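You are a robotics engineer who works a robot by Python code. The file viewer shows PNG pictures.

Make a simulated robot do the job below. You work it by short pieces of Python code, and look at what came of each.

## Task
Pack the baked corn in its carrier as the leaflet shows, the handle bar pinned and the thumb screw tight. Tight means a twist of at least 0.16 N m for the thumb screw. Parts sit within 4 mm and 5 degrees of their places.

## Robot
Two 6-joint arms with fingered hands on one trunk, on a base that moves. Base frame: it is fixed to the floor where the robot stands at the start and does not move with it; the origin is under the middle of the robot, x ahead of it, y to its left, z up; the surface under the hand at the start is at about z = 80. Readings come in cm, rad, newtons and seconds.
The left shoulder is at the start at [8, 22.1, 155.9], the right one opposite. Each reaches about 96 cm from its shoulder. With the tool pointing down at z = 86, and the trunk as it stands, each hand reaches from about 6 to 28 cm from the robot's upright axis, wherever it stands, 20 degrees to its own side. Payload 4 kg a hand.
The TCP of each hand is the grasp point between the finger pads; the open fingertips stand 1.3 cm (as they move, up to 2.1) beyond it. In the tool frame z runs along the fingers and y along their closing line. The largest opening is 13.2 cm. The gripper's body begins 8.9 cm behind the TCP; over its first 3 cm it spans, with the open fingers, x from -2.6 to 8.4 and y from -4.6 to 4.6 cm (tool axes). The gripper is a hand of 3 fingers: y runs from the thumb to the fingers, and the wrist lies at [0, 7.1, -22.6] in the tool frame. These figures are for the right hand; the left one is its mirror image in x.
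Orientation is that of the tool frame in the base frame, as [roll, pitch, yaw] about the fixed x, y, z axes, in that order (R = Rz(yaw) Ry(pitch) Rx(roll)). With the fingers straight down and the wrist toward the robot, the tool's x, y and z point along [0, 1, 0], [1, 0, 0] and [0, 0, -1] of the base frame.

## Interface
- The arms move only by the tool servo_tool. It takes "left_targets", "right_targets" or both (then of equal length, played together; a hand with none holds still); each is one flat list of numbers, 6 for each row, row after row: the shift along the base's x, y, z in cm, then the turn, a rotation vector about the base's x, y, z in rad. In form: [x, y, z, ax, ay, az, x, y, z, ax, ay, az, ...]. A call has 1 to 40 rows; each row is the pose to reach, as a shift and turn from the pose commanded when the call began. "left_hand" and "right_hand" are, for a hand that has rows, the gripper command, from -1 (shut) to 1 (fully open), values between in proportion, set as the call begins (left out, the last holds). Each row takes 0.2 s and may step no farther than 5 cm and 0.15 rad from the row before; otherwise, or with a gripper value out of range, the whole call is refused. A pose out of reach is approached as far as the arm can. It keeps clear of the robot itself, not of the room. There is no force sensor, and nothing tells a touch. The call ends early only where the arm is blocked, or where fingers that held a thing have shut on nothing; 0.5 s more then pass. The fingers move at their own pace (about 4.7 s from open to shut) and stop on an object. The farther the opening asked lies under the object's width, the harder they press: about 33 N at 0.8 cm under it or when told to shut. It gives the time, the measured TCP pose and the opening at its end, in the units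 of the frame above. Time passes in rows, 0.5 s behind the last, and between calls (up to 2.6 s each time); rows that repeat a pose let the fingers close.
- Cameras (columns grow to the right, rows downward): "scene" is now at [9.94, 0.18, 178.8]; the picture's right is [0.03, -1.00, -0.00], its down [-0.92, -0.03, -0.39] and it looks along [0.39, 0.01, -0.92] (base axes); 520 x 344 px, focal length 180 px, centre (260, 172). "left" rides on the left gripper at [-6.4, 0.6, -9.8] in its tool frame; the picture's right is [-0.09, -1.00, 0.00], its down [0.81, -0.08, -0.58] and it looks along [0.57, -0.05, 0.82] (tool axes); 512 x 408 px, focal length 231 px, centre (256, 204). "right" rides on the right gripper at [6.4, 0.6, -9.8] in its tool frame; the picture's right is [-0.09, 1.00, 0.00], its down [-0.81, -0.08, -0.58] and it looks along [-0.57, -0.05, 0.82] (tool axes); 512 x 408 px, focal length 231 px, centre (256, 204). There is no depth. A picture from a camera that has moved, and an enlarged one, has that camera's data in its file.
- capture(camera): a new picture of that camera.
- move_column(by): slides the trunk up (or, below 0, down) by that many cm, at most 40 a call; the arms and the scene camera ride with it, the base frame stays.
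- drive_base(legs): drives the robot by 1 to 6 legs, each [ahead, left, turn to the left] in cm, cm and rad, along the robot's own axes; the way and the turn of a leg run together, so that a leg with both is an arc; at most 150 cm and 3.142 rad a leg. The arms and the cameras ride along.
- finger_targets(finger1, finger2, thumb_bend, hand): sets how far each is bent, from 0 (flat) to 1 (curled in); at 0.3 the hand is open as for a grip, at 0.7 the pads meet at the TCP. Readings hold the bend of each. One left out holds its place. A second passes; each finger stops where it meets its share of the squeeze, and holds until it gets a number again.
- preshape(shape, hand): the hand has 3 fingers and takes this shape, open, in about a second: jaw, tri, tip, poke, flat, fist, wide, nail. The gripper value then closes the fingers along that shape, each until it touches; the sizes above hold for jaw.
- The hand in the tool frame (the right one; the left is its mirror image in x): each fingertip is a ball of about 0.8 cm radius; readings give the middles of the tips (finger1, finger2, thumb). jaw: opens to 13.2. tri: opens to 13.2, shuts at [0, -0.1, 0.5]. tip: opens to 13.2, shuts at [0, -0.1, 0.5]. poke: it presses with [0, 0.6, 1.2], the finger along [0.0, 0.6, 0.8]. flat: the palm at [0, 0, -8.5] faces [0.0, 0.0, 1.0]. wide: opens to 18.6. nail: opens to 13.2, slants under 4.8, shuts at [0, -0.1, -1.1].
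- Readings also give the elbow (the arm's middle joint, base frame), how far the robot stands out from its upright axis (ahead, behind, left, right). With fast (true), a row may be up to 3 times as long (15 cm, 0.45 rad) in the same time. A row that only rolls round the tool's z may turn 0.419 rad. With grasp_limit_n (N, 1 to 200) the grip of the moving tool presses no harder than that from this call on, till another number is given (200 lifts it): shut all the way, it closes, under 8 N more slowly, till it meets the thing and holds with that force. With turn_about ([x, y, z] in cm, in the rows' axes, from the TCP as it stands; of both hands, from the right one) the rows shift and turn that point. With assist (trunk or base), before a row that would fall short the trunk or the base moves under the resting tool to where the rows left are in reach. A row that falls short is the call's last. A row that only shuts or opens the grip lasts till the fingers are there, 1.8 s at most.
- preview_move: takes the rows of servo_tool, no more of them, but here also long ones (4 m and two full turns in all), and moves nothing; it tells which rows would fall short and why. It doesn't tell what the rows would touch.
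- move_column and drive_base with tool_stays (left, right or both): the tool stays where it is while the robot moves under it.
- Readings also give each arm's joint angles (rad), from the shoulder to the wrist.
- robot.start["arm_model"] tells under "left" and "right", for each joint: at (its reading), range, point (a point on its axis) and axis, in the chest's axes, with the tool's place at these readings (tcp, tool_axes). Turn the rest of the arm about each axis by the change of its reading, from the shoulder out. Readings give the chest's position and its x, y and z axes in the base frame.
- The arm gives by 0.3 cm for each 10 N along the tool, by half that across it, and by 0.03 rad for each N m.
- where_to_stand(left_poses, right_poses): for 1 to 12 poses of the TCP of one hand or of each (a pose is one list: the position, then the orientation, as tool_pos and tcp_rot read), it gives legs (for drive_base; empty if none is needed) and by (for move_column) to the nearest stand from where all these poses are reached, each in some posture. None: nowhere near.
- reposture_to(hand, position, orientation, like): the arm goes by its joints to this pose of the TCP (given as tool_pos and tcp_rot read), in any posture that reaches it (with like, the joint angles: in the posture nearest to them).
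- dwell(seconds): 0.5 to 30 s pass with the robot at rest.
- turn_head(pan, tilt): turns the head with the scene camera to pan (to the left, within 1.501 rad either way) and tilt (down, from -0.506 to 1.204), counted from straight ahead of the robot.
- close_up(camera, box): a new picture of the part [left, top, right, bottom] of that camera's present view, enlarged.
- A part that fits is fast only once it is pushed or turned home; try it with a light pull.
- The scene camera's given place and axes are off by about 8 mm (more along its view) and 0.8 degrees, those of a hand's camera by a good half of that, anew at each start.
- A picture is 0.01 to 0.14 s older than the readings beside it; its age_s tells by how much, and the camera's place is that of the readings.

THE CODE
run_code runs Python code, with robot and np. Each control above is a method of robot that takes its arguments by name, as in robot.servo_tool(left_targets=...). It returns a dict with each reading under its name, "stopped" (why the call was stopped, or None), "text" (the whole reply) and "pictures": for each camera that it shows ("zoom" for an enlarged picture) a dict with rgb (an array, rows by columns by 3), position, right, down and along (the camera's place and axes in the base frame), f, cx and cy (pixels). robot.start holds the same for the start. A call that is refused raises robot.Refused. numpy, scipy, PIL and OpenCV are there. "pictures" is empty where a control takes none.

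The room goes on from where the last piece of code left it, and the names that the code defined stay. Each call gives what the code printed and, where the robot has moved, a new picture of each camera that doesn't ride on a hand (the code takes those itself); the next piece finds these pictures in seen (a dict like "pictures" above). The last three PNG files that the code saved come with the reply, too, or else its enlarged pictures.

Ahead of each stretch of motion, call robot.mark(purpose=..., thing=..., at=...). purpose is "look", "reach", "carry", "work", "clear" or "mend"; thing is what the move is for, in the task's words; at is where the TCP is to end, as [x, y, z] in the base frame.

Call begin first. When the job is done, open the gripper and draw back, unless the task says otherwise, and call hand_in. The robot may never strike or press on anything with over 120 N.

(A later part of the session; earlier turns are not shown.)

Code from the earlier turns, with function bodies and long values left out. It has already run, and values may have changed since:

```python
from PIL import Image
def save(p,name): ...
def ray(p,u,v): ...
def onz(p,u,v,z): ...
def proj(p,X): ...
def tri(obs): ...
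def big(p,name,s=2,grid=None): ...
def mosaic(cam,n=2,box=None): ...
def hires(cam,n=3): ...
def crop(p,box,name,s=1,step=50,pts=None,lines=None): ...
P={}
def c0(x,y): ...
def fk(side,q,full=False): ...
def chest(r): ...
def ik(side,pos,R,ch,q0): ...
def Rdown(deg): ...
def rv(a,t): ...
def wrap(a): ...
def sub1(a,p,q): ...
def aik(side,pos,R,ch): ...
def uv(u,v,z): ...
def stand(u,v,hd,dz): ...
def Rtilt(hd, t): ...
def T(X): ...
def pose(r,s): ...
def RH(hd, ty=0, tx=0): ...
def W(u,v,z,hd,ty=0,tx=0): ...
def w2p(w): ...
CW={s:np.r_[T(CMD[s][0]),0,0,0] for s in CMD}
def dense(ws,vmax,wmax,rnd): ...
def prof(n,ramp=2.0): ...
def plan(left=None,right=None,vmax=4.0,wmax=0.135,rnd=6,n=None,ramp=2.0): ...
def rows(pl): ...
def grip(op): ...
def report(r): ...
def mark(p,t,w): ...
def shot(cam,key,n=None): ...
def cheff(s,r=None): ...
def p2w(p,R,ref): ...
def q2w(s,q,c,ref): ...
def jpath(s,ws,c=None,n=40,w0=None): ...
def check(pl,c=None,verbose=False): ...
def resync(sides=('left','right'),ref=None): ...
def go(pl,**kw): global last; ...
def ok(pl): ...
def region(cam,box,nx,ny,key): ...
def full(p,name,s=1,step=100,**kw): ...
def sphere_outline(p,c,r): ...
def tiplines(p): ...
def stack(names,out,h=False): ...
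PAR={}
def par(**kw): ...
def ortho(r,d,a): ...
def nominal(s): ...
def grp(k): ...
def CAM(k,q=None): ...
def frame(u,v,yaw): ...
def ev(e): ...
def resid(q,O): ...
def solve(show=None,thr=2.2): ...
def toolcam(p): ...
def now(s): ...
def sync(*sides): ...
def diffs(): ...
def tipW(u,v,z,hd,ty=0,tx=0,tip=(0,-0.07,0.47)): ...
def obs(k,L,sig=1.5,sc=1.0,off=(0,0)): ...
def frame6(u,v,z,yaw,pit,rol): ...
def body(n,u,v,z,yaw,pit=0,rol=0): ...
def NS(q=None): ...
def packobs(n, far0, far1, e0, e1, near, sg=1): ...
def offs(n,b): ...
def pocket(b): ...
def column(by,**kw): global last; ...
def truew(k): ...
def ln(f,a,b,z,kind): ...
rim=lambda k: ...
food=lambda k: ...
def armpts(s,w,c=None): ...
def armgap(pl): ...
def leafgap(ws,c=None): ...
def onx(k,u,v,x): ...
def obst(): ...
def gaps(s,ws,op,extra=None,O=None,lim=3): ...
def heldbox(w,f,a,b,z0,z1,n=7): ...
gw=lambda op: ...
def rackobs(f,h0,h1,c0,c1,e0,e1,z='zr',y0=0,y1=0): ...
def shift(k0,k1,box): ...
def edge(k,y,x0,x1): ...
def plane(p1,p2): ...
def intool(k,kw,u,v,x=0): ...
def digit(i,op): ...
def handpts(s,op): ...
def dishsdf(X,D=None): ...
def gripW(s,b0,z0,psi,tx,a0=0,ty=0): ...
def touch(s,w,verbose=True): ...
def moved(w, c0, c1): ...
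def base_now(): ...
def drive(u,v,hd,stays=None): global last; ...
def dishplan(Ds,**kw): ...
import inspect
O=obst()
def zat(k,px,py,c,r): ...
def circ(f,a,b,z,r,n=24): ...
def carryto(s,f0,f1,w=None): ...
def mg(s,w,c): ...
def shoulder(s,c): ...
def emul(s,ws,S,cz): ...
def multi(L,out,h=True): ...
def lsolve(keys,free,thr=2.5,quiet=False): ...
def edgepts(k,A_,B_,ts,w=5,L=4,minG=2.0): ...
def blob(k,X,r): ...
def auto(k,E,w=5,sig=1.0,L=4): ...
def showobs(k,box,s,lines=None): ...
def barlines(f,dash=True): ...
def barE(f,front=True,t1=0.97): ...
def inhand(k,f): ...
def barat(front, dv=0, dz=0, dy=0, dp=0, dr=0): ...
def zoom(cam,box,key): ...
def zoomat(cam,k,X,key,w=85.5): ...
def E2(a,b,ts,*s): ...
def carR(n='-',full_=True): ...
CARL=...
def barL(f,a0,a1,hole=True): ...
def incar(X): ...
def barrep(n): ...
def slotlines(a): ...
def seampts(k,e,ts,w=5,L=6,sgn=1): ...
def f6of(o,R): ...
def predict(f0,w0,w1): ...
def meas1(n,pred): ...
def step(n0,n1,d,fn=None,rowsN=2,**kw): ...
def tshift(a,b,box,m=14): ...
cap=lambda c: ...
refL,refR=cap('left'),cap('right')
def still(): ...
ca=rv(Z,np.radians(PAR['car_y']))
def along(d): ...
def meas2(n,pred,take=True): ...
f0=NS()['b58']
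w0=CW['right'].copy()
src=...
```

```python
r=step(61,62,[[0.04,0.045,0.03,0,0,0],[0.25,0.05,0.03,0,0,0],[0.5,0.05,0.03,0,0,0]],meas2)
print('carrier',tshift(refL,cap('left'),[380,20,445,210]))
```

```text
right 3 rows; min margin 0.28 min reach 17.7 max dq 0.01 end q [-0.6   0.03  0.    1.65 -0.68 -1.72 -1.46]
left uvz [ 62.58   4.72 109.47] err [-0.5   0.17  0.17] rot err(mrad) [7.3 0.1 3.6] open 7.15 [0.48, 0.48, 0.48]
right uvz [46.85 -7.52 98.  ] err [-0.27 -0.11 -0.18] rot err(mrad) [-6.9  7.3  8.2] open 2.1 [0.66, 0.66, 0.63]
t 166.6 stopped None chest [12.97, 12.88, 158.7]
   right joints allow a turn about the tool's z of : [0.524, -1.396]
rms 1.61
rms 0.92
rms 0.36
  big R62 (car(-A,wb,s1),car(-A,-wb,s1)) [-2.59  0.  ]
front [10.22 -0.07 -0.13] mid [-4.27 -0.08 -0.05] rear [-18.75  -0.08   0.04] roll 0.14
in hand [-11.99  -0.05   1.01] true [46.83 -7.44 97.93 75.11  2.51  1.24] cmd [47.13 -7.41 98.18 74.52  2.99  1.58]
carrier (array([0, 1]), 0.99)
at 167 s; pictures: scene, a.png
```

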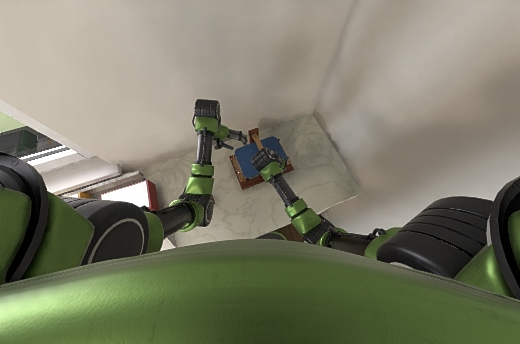

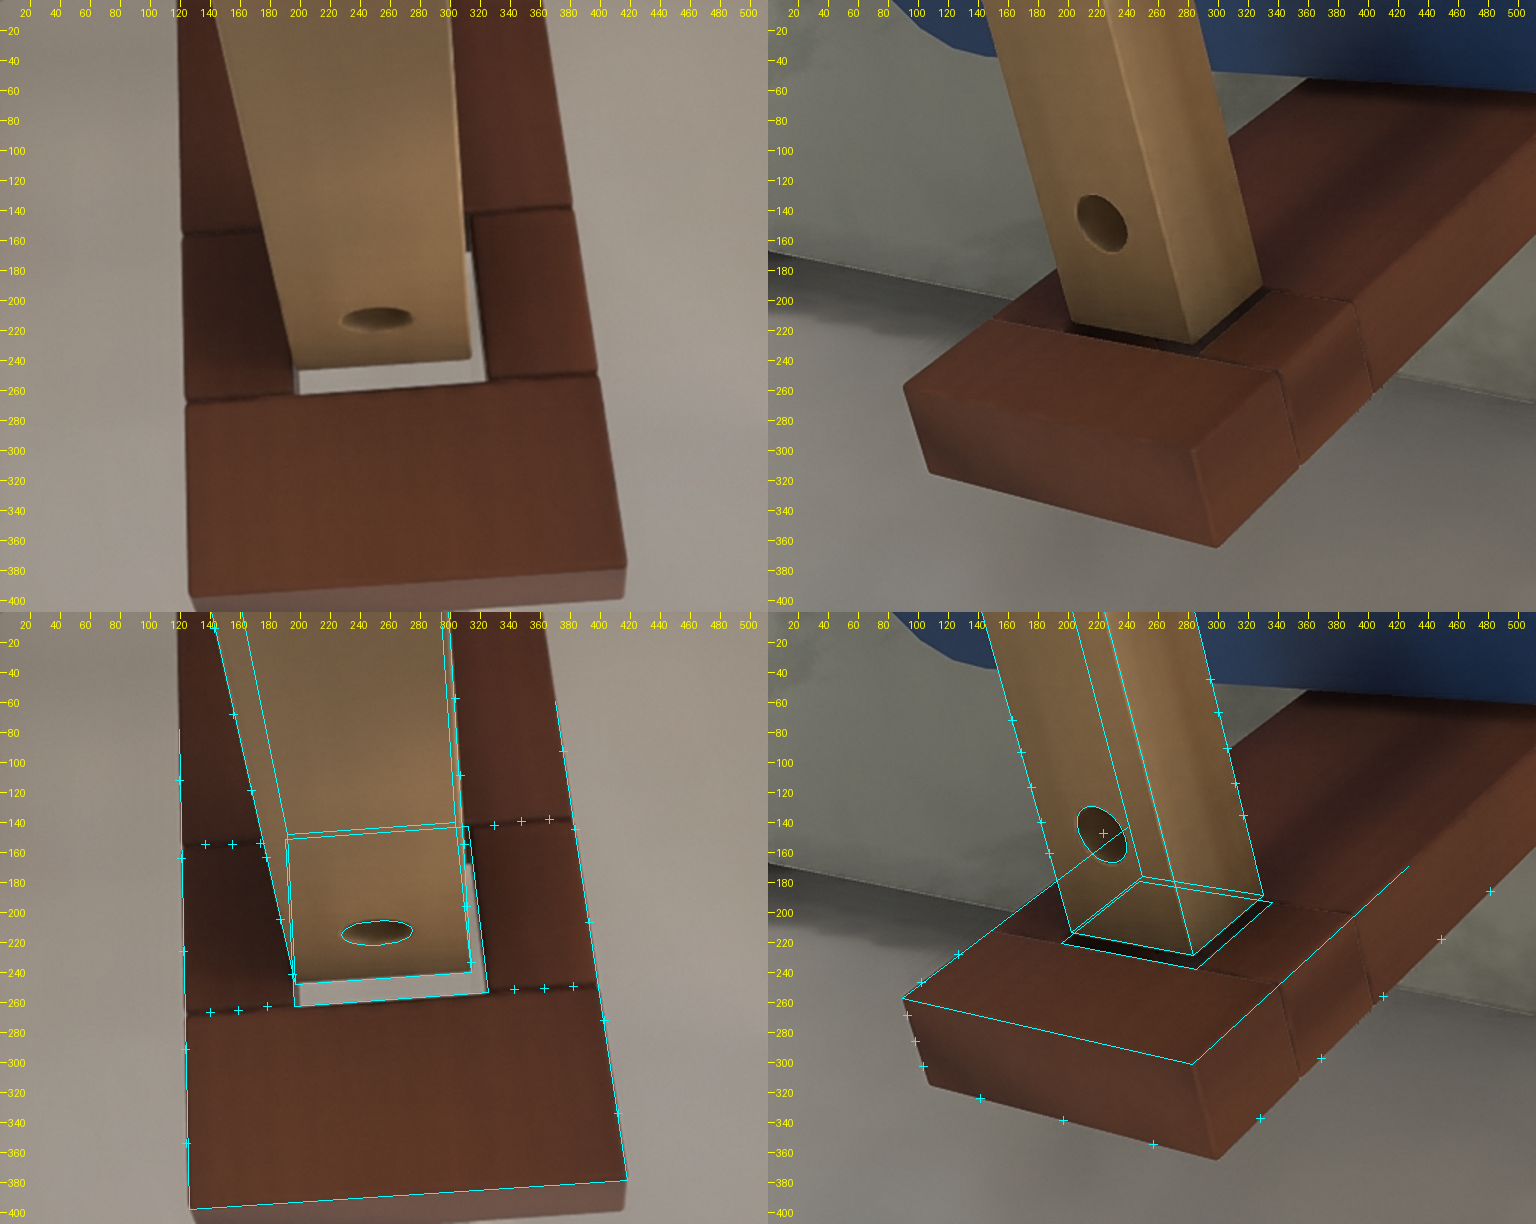

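```python
robot.mark(purpose='mend',thing='handle bar',at=[float(x) for x in uv(46.7,-7.4,98.1)])
r=step(62,63,[[-0.3,0.0,0.0,0,0,0],[-0.47,0.02,0.01,0.05,0.12,0]],meas2)
print('carrier',tshift(refL,cap('left'),[380,20,445,210]))
```

```text
right 2 rows; min margin 0.28 min reach 17.9 max dq 0.01 end q [-0.6   0.01  0.    1.66 -0.68 -1.72 -1.46]
left uvz [ 62.78   4.6  109.48] err [-0.3   0.05  0.18] rot err(mrad) [7.3 0.1 3.6] open 7.15 [0.48, 0.48, 0.48]
right uvz [46.75 -7.25 97.92] err [ 0.09  0.14 -0.27] rot err(mrad) [-6.9  4.4  7.3] open 2.11 [0.66, 0.66, 0.63]
t 167.7 stopped None chest [13.07, 12.82, 158.69]
   right joints allow a turn about the tool's z of : [0.524, -1.396]
rms 2.84
rms 2.04
rms 1.75
  big R63 b63(-bh,0,bt/2) [-0.49 -8.01]
  big R63 (b63(-bl+.03,bw,-bt/2),b63(-bl+.03,-bw,-bt/2)) [23.16  0.  ]
  big R63 (b63(-bl+.03,bw,-bt/2),b63(-bl+.03,-bw,-bt/2)) [19.07  0.  ]
  big R63 (b63(-0.7,bw,bt/2),b63(14.3,bw,bt/2)) [-2.86  0.  ]
  big R63 (b63(-0.7,bw,bt/2),b63(14.3,bw,bt/2)) [-3.69  0.  ]
  big R63 (car(-A,wb,s1),car(-A,-wb,s1)) [-2.6  0. ]
  big L63z b63(bh,0,bt/2) [-2.4  -3.17]
front [10.11 -0.05 -0.11] mid [-4.37 -0.03 -0.02] rear [-18.86  -0.01   0.07] roll 0.68
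in hand [-11.79  -0.09   1.02] true [46.91 -7.37 97.89 75.21  2.92  1.17] cmd [46.66 -7.39 98.19 74.57  3.11  1.58]
carrier (array([0, 0]), 0.97)
at 168 s; pictures: scene, a.png
```

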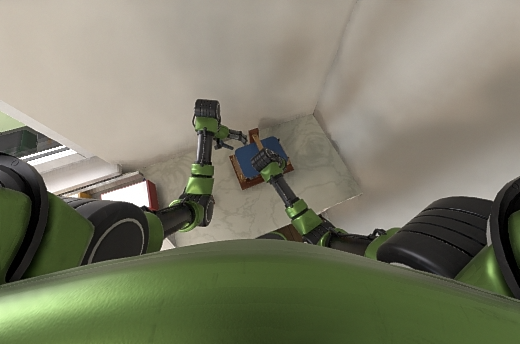

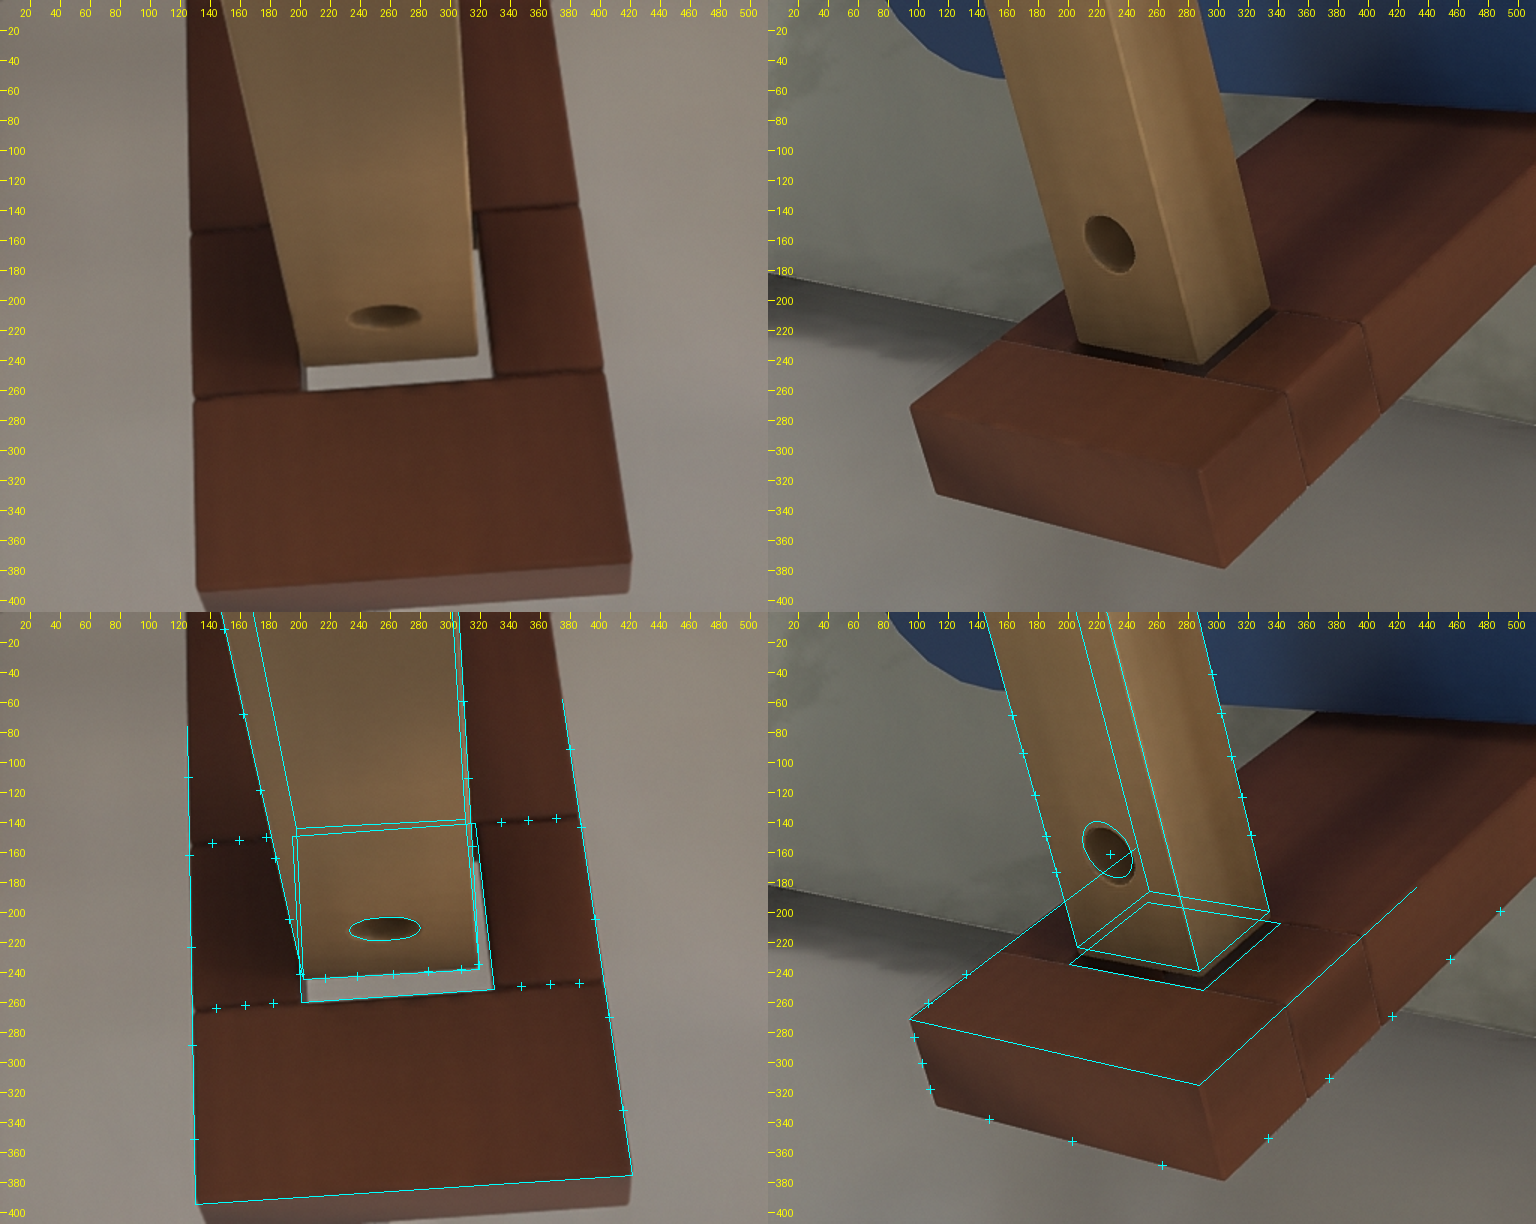

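```python
for i in range(3):
    for g_ in ('R63','L63'): PAR['%s_t%d'%(g_,i)]=0; PAR['%s_r%d'%(g_,i)]=0
meas2(63,[PAR['b62_'+k] for k in 'uvzypr'],False)
r=step(63,64,[[-0.1,0.01,0.02,0.02,0.05,0],[-0.12,0.03,0.05,0.05,0.12,0]],meas2)
```

```text
rms 1.31
rms 0.55
rms 0.42
  big R63 (b63(-1.1,bw,bt/2),b63(14.1,bw,bt/2)) [-3.05  0.  ]
  big R63 (car(-A,wb,s1),car(-A,-wb,s1)) [-2.75  0.  ]
front [10.22 -0.06 -0.12] mid [-4.27 -0.03 -0.01] rear [-18.75   0.01   0.1 ] roll 0.45
in hand [-12.01  -0.1    1.09] true [46.8  -7.34 97.98 75.15  2.78  1.22] cmd [46.66 -7.39 98.19 74.57  3.11  1.58]
right 2 rows; min margin 0.28 min reach 18.3 max dq 0.00 end q [-0.6   0.01  0.    1.67 -0.68 -1.72 -1.47]
left uvz [ 62.82   4.6  109.46] err [-0.26  0.04  0.16] rot err(mrad) [6.4 0.5 3.6] open 7.15 [0.48, 0.48, 0.48]
right uvz [46.77 -7.32 98.13] err [ 0.23  0.04 -0.11] rot err(mrad) [-1.9  3.4  7.7] open 2.11 [0.66, 0.66, 0.63]
t 168.3 stopped None chest [13.18, 12.79, 158.7]
   right joints allow a turn about the tool's z of : [0.524, -1.396]
rms 1.64
rms 0.60
rms 0.36
  big R64 (b64(-1.0,bw,bt/2),b64(14.1,bw,bt/2)) [-2.93  0.  ]
front [10.18 -0.06 -0.18] mid [-4.31 -0.02  0.01] rear [-18.79   0.02   0.21] roll 0.36
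in hand [-12.    -0.1    1.25] true [46.76 -7.34 98.08 75.1   3.16  1.51] cmd [46.54 -7.36 98.24 74.62  3.23  1.58]
at 168 s; pictures: scene, a.png
```

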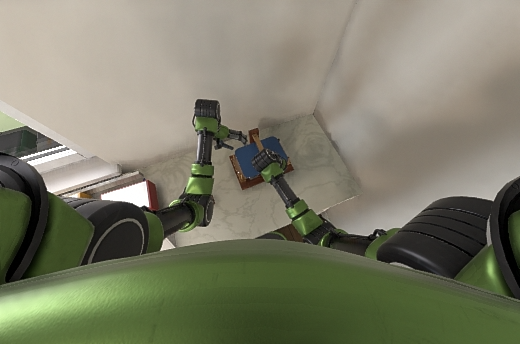

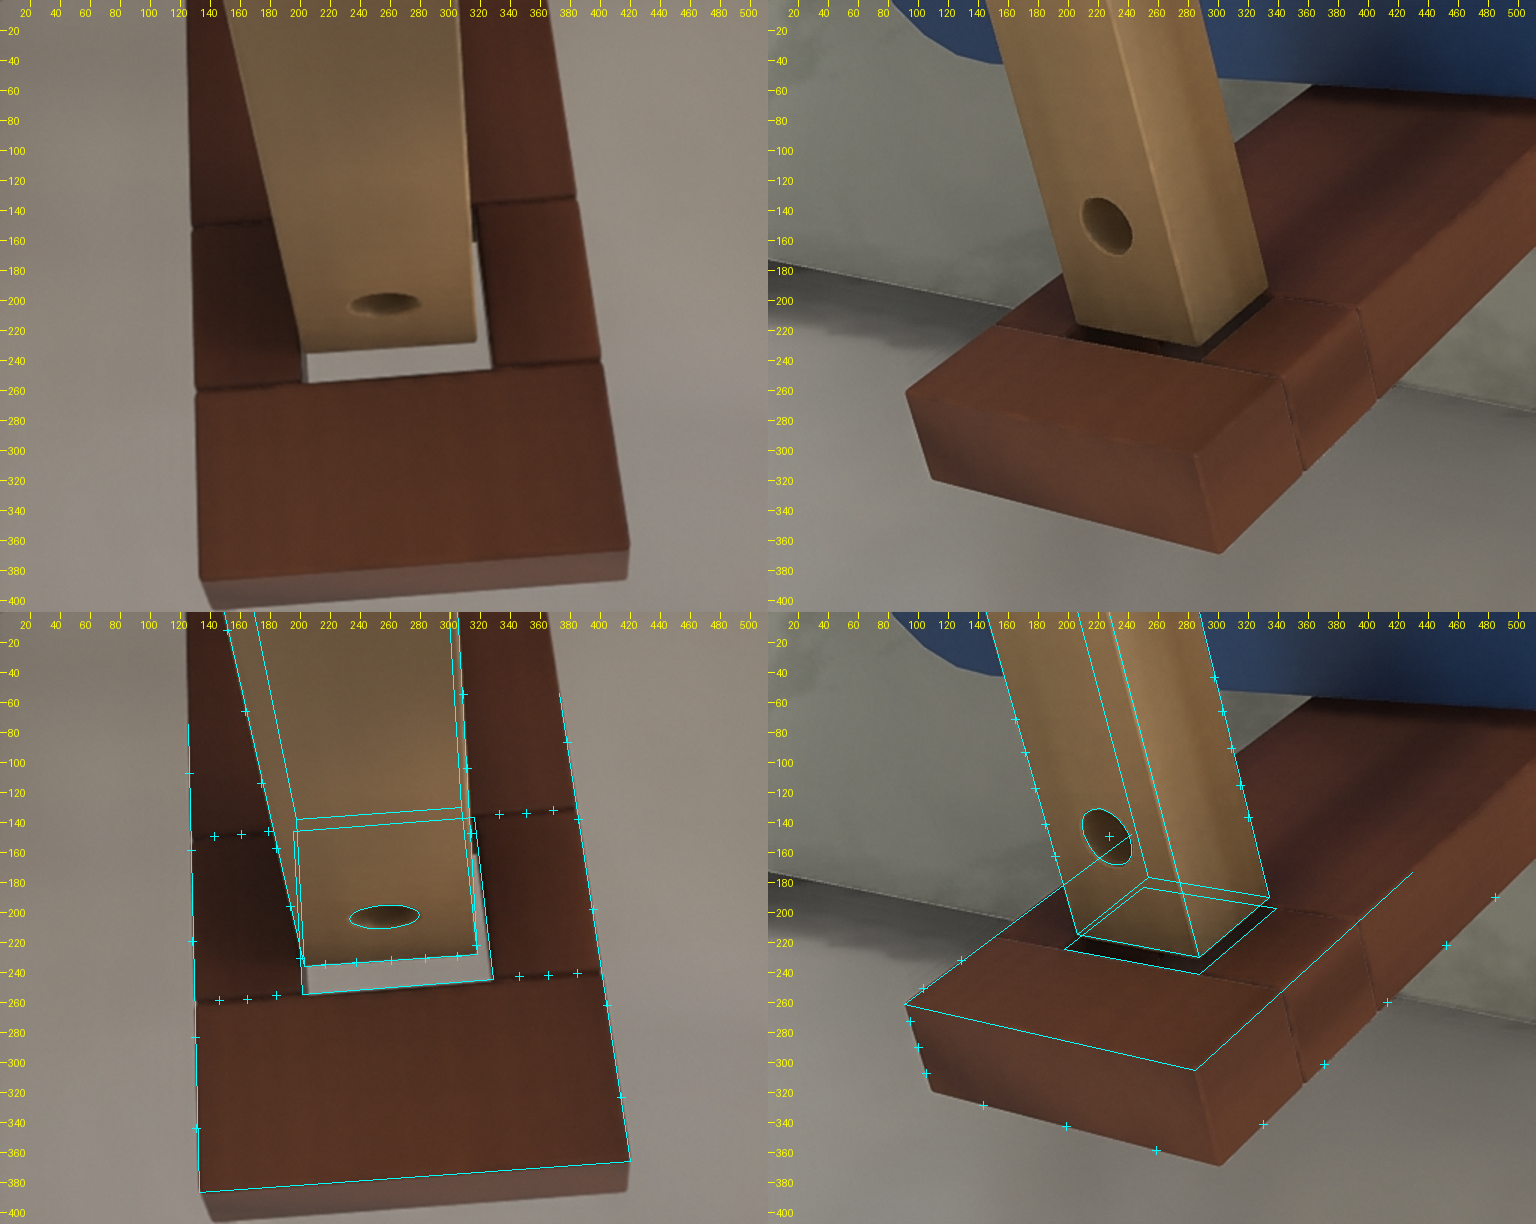

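```python
r=step(64,65,[[0,0.02,-0.08,0.04,0,0],[0,0.03,-0.13,0.08,0.0,0]],meas2)
```

```text
right 2 rows; min margin 0.29 min reach 18.4 max dq 0.00 end q [-0.6   0.    0.    1.67 -0.68 -1.72 -1.46]
left uvz [ 62.79   4.61 109.46] err [-0.29  0.06  0.16] rot err(mrad) [6.4 0.5 3.6] open 7.15 [0.48, 0.48, 0.48]
right uvz [46.73 -7.26 98.01] err [ 0.2   0.07 -0.1 ] rot err(mrad) [-1.9  0.4  6.3] open 2.1 [0.66, 0.66, 0.63]
t 168.9 stopped None chest [13.15, 12.8, 158.7]
   right joints allow a turn about the tool's z of : [0.524, -1.396]
rms 1.79
rms 0.44
rms 0.39
  big R65 (b65(-1.0,-bw,bt/2),b65(14.1,-bw,bt/2)) [2.77 0.  ]
front [10.18  0.05  0.14] mid [-4.31  0.06  0.12] rear [-18.79   0.08   0.1 ] roll 0.19
in hand [-12.01  -0.09   1.09] true [46.76 -7.27 98.   75.13  3.3   1.38] cmd [46.54 -7.33 98.11 74.7   3.23  1.58]
at 169 s; pictures: scene, a.png
```

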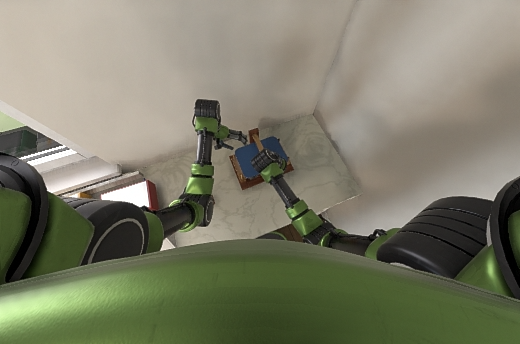

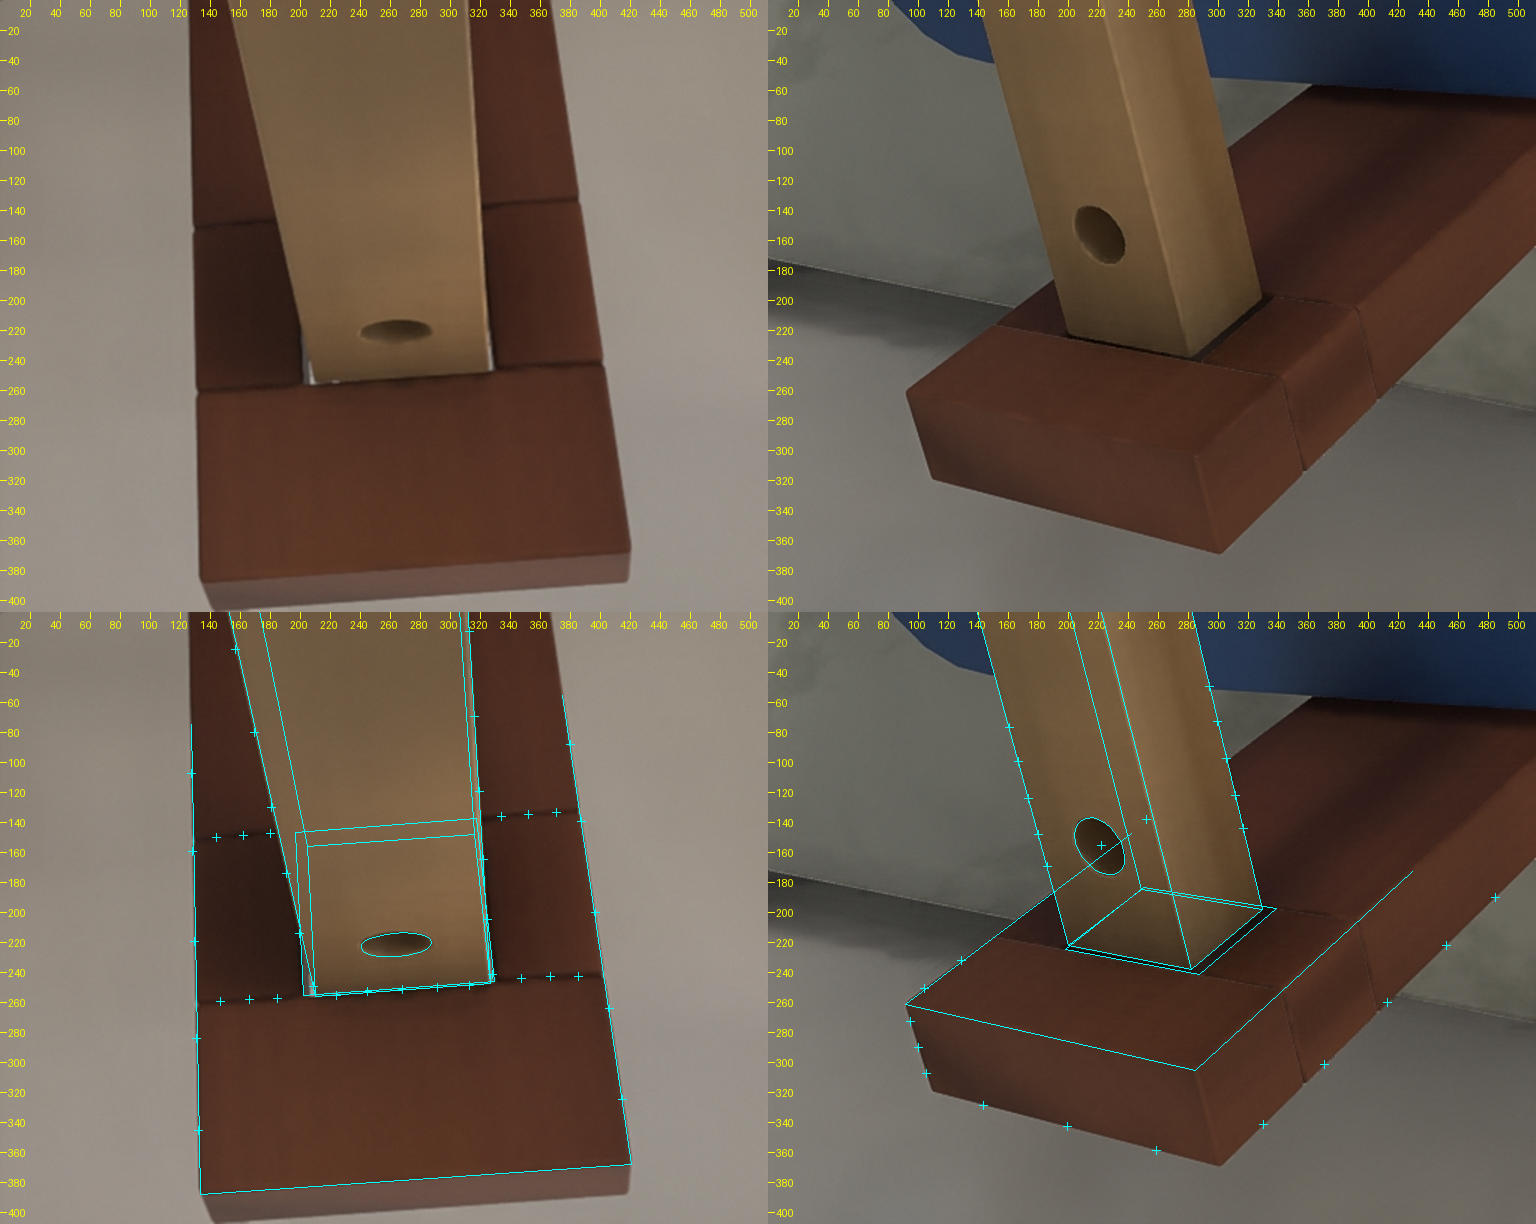

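```python
mark('carry','handle bar',[48.8,-7.4,98.05])
r=step(65,66,[[0.03,-0.01,-0.05,0,0,0],[0.17,-0.01,-0.055,0,0,0],[0.33,-0.01,-0.055,0,0,0]],meas2)
```

```text
right 3 rows; min margin 0.29 min reach 18.0 max dq 0.00 end q [-0.6   0.01  0.    1.66 -0.68 -1.72 -1.46]
left uvz [ 62.8    4.61 109.47] err [-0.28  0.06  0.17] rot err(mrad) [6.4 0.5 3.6] open 7.15 [0.48, 0.48, 0.48]
right uvz [47.23 -7.27 97.98] err [ 0.37  0.06 -0.08] rot err(mrad) [-2.9  0.4  6.2] open 2.1 [0.66, 0.66, 0.63]
t 170.1 stopped None chest [13.16, 12.8, 158.7]
   right joints allow a turn about the tool's z of : [0.524, -1.396]
rms 1.25
rms 0.49
rms 0.44
  big R66 (car(-A,wb,94),car(-A,wb,zu)) [2.85 0.  ]
  big R66z (b66(-1.3,bw,bt/2),b66(13.7,bw,bt/2)) [-2.55  0.  ]
front [10.54  0.04  0.08] mid [-3.94  0.06  0.06] rear [-18.43   0.08   0.03] roll 0.33
in hand [-12.01  -0.08   1.09] true [47.12 -7.28 97.94 75.11  3.33  1.33] cmd [46.87 -7.34 98.06 74.7   3.23  1.58]
at 170 s; pictures: scene, a.png
```

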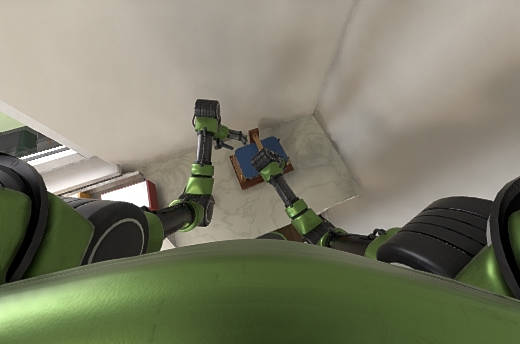

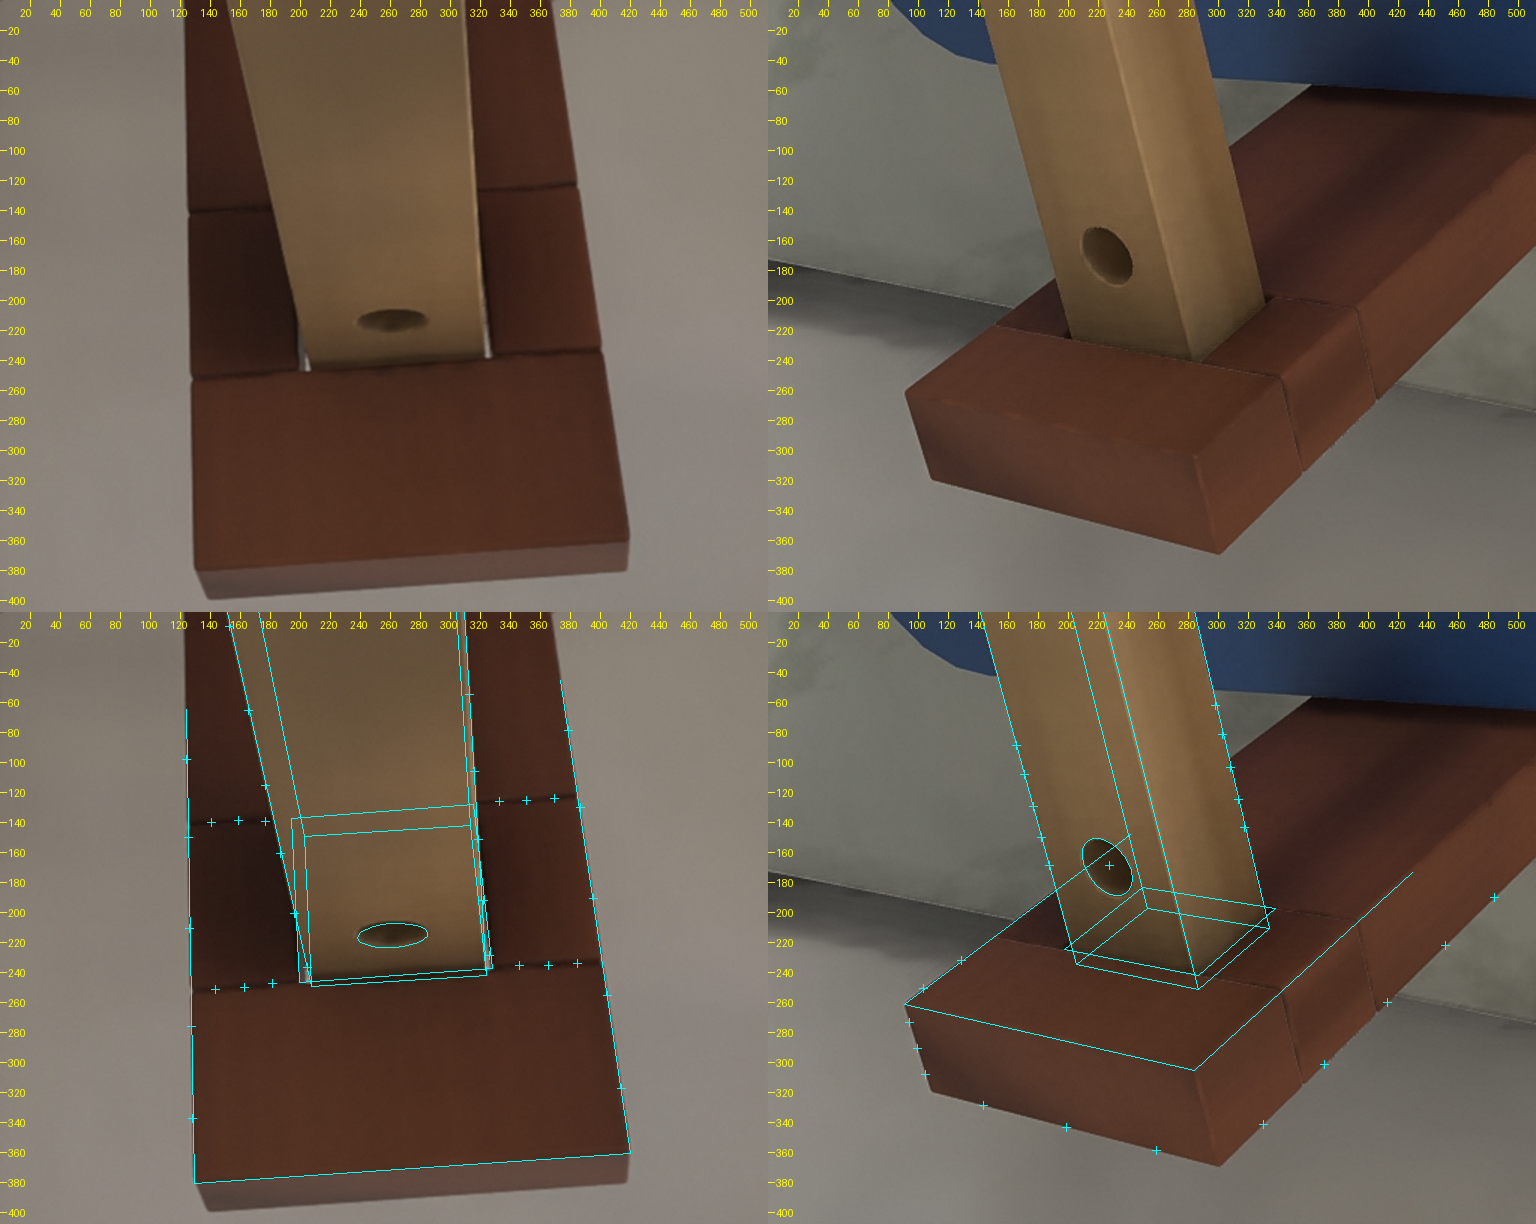

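```python
w0=CW['right'].copy()
pl=plan(right=[w0+np.r_[ca@[1.6,-0.04,-0.03],0,0,0]],vmax=0.7)
if ok(pl):
    r=go(pl); a=tshift(refL,cap('left'),[380,20,445,210]); print('carrier',a)
    if np.abs(a[0]).max()<=1:
        r=go({'right':[CW['right']]},right_hand=grip(3.6)); print(r['right_fingertips'])
    shot('right','R67'); shot('left','L67')
    Image.fromarray(P['L67']['rgb'][:820,200:1100]).save('a.png'); Image.fromarray(P['R67']['rgb']).save('b.png')
```

```text
right 5 rows; min margin 0.29 min reach 17.0 max dq 0.02 end q [-0.59  0.05  0.    1.61 -0.68 -1.71 -1.46]
left uvz [ 62.77   4.61 109.46] err [-0.31  0.06  0.16] rot err(mrad) [6.4 0.5 3.6] open 7.15 [0.48, 0.48, 0.48]
right uvz [48.62 -7.45 97.83] err [ 0.15 -0.09 -0.2 ] rot err(mrad) [-4.9 -2.6  7.1] open 2.11 [0.66, 0.66, 0.63]
t 171.5 stopped None chest [13.13, 12.83, 158.71]
   right joints allow a turn about the tool's z of : [0.524, -1.396]
carrier (array([0, 0]), 0.97)
left uvz [ 62.77   4.61 109.48] err [-0.3   0.06  0.18] rot err(mrad) [6.4 0.5 3.6] open 7.15 [0.48, 0.48, 0.48]
right uvz [48.78 -7.22 97.8 ] err [ 0.31  0.15 -0.23] rot err(mrad) [-5.9 -0.6  8. ] open 3.68 [0.6, 0.6, 0.59]
t 172.7 stopped None chest [13.15, 12.82, 158.7]
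   right joints allow a turn about the tool's z of : [0.524, -1.396]
[[1.17, 2.49, 0.49], [-1.23, 2.54, 0.49], [-0.07, -2.7, 0.38]]
at 173 s; pictures: scene, a.png, b.png
```

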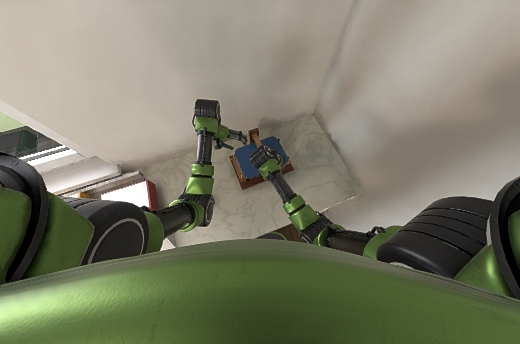

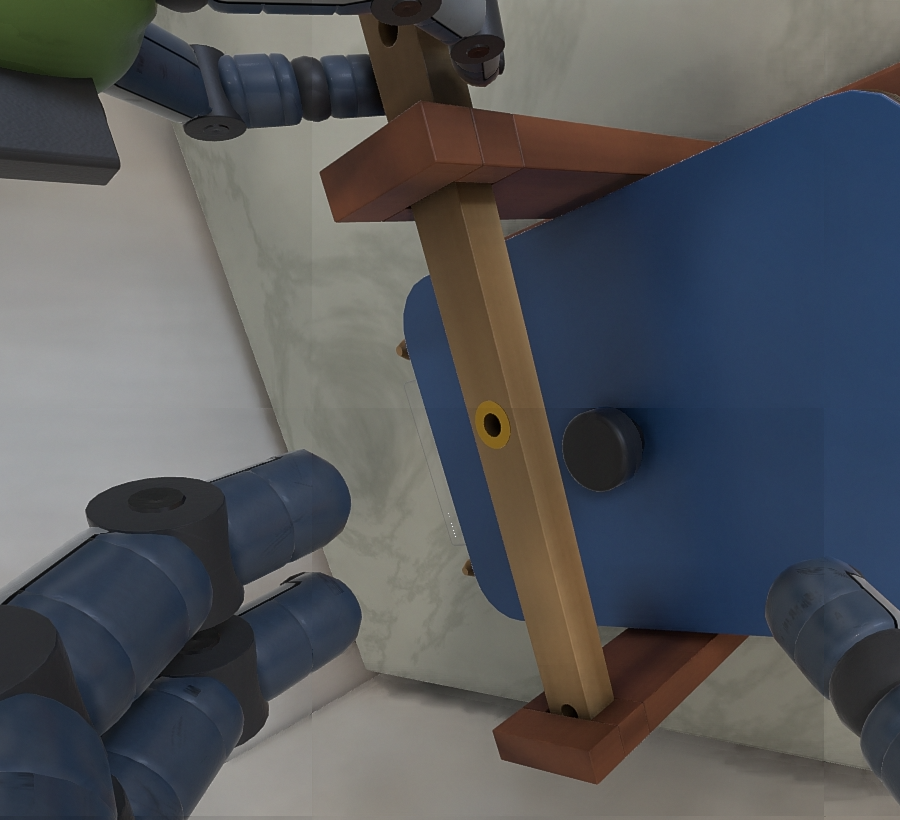

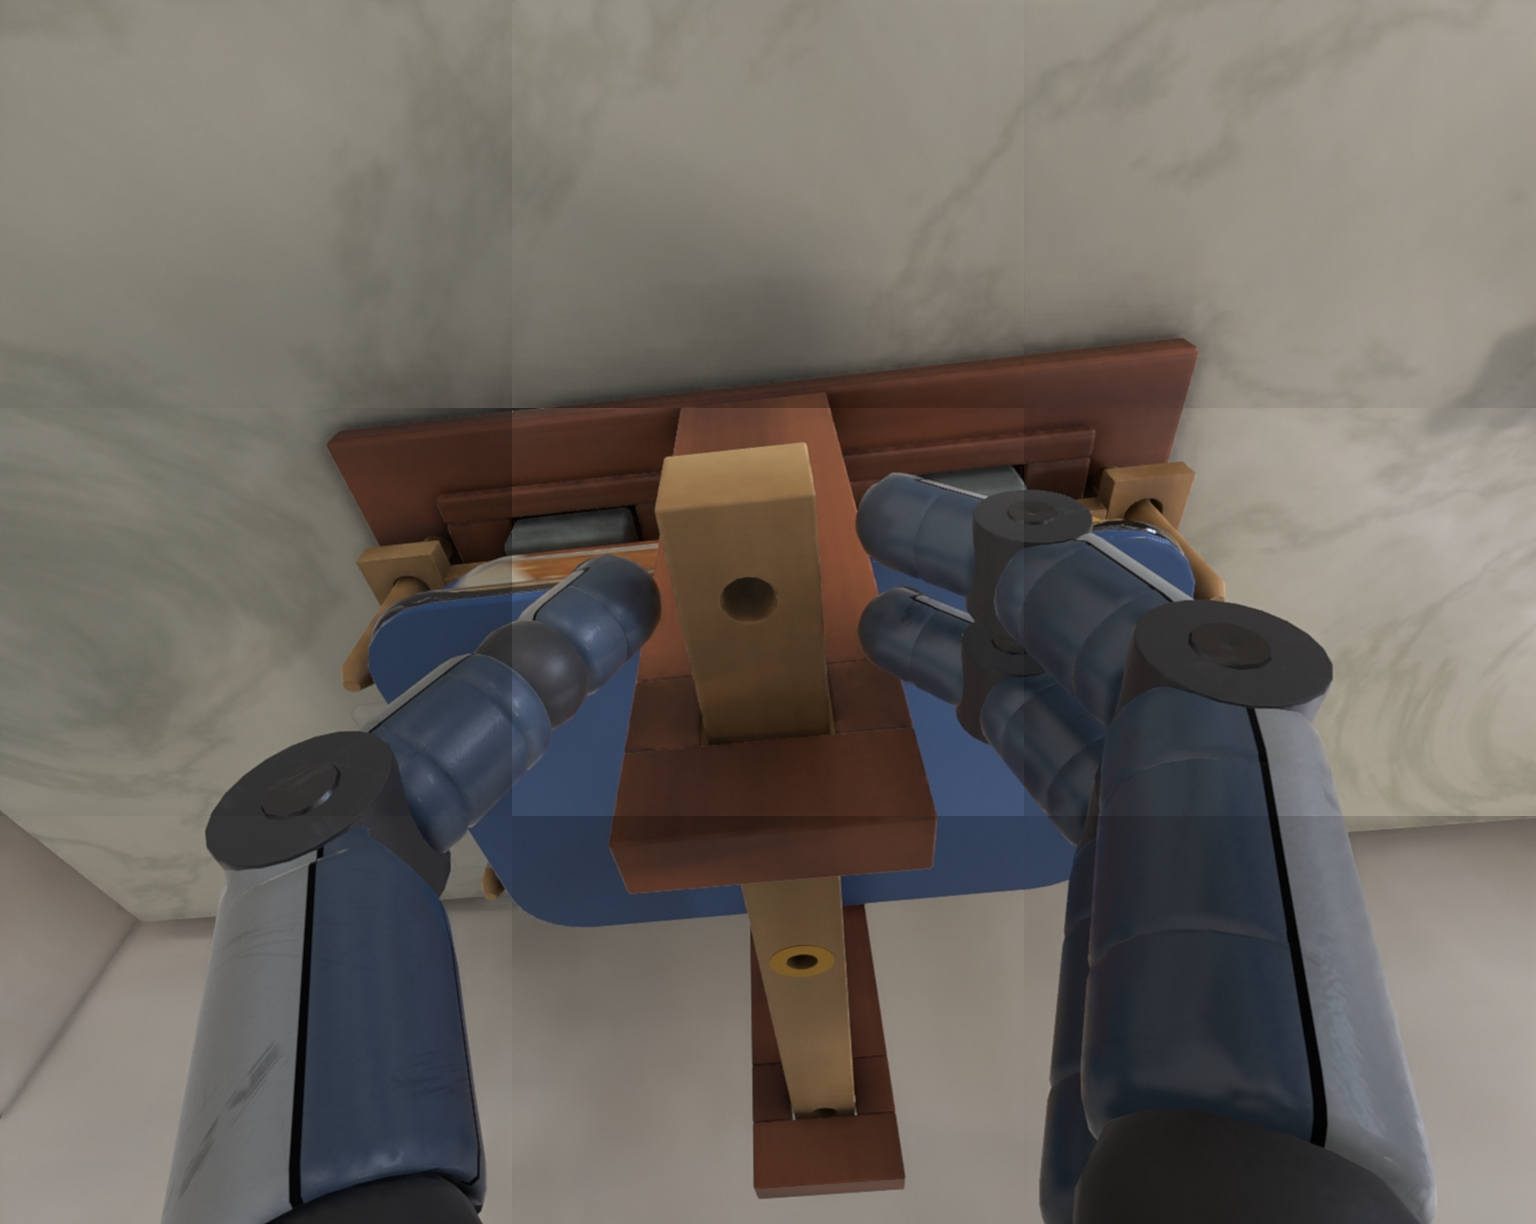

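```python
def barpos(n,mid,take=True):
    f='b%d'%n; L_='L%d'%n
    if take: shot('left',L_)
    fb=barat(mid+PAR['bl'],0.02,-0.04); body(f,*[float(x) for x in f6of(fb.o,fb.R)[:4]],(0,0.1),(0,0.2)); par(**{f+'_z':(PAR[f+'_z'],0.02)}); obs(L_,[])
    for w in (10,4):
        auto(L_,CARL+barL(f,-6,7,False)+[('%s(0,0,bt/2)'%f,0.46)],w); lsolve([L_],'^'+f,quiet=True,thr=2.5 if w<5 else 99)
    barrep(f); return incar(NS()[f].o)[0]
m=barpos(67,-2.37,False)
w0=CW['right'].copy(); mv=lambda a,b,z=0:w0+np.r_[ca@[a,b,z],0,0,0]
touch=-(2.47+0.9)
pl=plan(right=[mv(-2.6,0.1),mv(-3.9,0.6),mv(-4.3,1.7),mv(-3.8,2.65),mv(touch+0.8,2.7),mv(touch-m-0.35,2.7)],vmax=0.9,rnd=1)
print(np.round(pl['right'][:,:3]-w0[:3],2).tolist())
O['bar']=((63.12+m,-7.34,0.43),[-14.5,14.5],[-1.2,1.2],[96.5,98.35]); gaps('right',pl['right'][:8]+[.25,.06,-.13,0,0,0],3.65,O=O,lim=1.5)
if ok(pl):
    mark('work','handle bar',pl['right'][-1]); r=go(pl); m=barpos(68,-0.35); shot('right','R68'); Image.fromarray(P['R68']['rgb']).save('b.png')
```

```text
rms 1.34
rms 0.19
front [12.06  0.03 -0.04] mid [-2.42  0.04 -0.04] rear [-16.91   0.05  -0.04] roll 0.01
[[-0.21, 0.01, 0.0], [-0.85, 0.03, 0.0], [-1.7, 0.05, 0.0], [-2.54, 0.14, 0.0], [-3.36, 0.37, 0.0], [-4.0, 0.9, 0.0], [-4.2, 1.71, 0.0], [-3.82, 2.45, 0.0], [-3.01, 2.66, -0.0], [-2.17, 2.68, 0.0], [-1.53, 2.69, 0.0], [-1.32, 2.69, 0.0]]
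right gaps {'up_near': (0.74, 1, [-1.2, 2.6, 0.5]), 'bar': (0.31, 5, [0.0, -2.7, 0.4])}
right 12 rows; min margin 0.24 min reach 17.2 max dq 0.02 end q [-0.66  0.03  0.    1.64 -0.67 -1.75 -1.4 ]
left uvz [ 62.77   4.61 109.47] err [-0.3   0.06  0.17] rot err(mrad) [6.4 0.5 3.6] open 7.15 [0.48, 0.48, 0.48]
right uvz [47.17 -4.63 97.92] err [ 0.02  0.05 -0.11] rot err(mrad) [-4.9 -2.5  5.1] open 3.61 [0.59, 0.59, 0.59]
t 175.8 stopped None chest [13.14, 12.82, 158.7]
   right joints allow a turn about the tool's z of : [0.349, -1.396]
rms 1.38
rms 0.26
front [13.94 -0.02 -0.04] mid [-0.54  0.01 -0.04] rear [-15.03   0.05  -0.04] roll 0.01
at 176 s; pictures: scene, b.png
```

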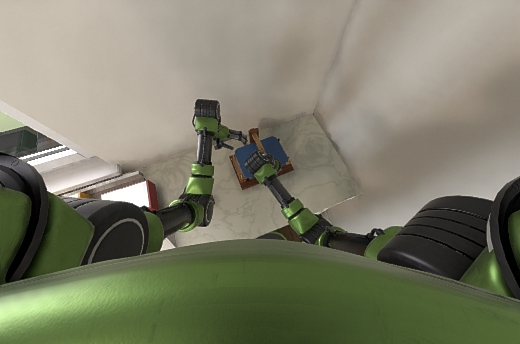

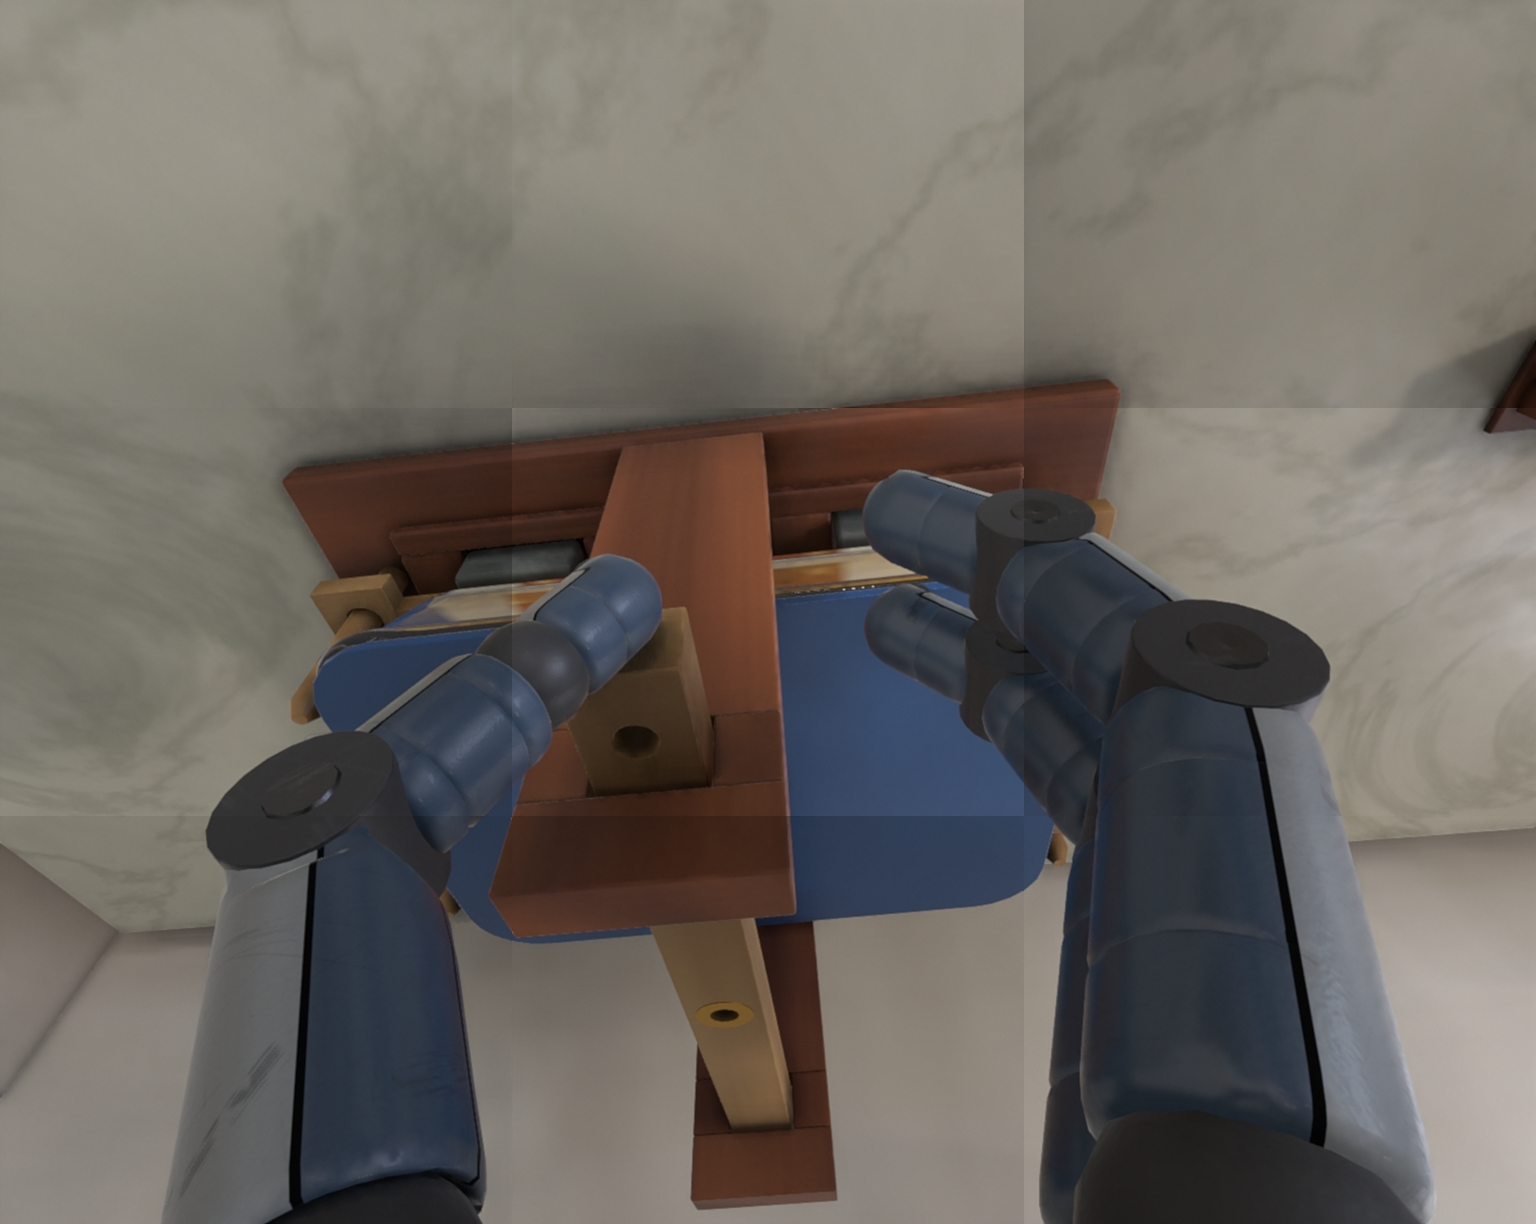

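```python
w0=CW['right'].copy()
pl={'right':np.array([mv(a,0) for a in (0.15,0.33,0.45,0.5)])}
if ok(pl):
    r=go(pl); m=barpos(69,-0.04); shot('right','R69'); Image.fromarray(P['R69']['rgb'][500:1224,400:1000]).save('b.png'); Image.fromarray(P['L69']['rgb'][:820,200:1100]).save('a.png')
```

```text
right 4 rows; min margin 0.26 min reach 16.9 max dq 0.01 end q [-0.66  0.05  0.    1.61 -0.67 -1.75 -1.41]
left uvz [ 62.79   4.61 109.47] err [-0.29  0.06  0.17] rot err(mrad) [6.4 0.5 3.6] open 7.15 [0.48, 0.48, 0.48]
right uvz [47.71 -4.56 97.82] err [ 0.06  0.12 -0.21] rot err(mrad) [-4.9 -2.5  5.1] open 3.62 [0.59, 0.59, 0.59]
t 177.0 stopped None chest [13.15, 12.82, 158.7]
   right joints allow a turn about the tool's z of : [0.349, -1.396]
rms 1.38
rms 0.21
front [14.42 -0.06 -0.04] mid [-0.07  0.04 -0.04] rear [-14.55   0.15  -0.04] roll 0.01
at 177 s; pictures: scene, b.png, a.png
```

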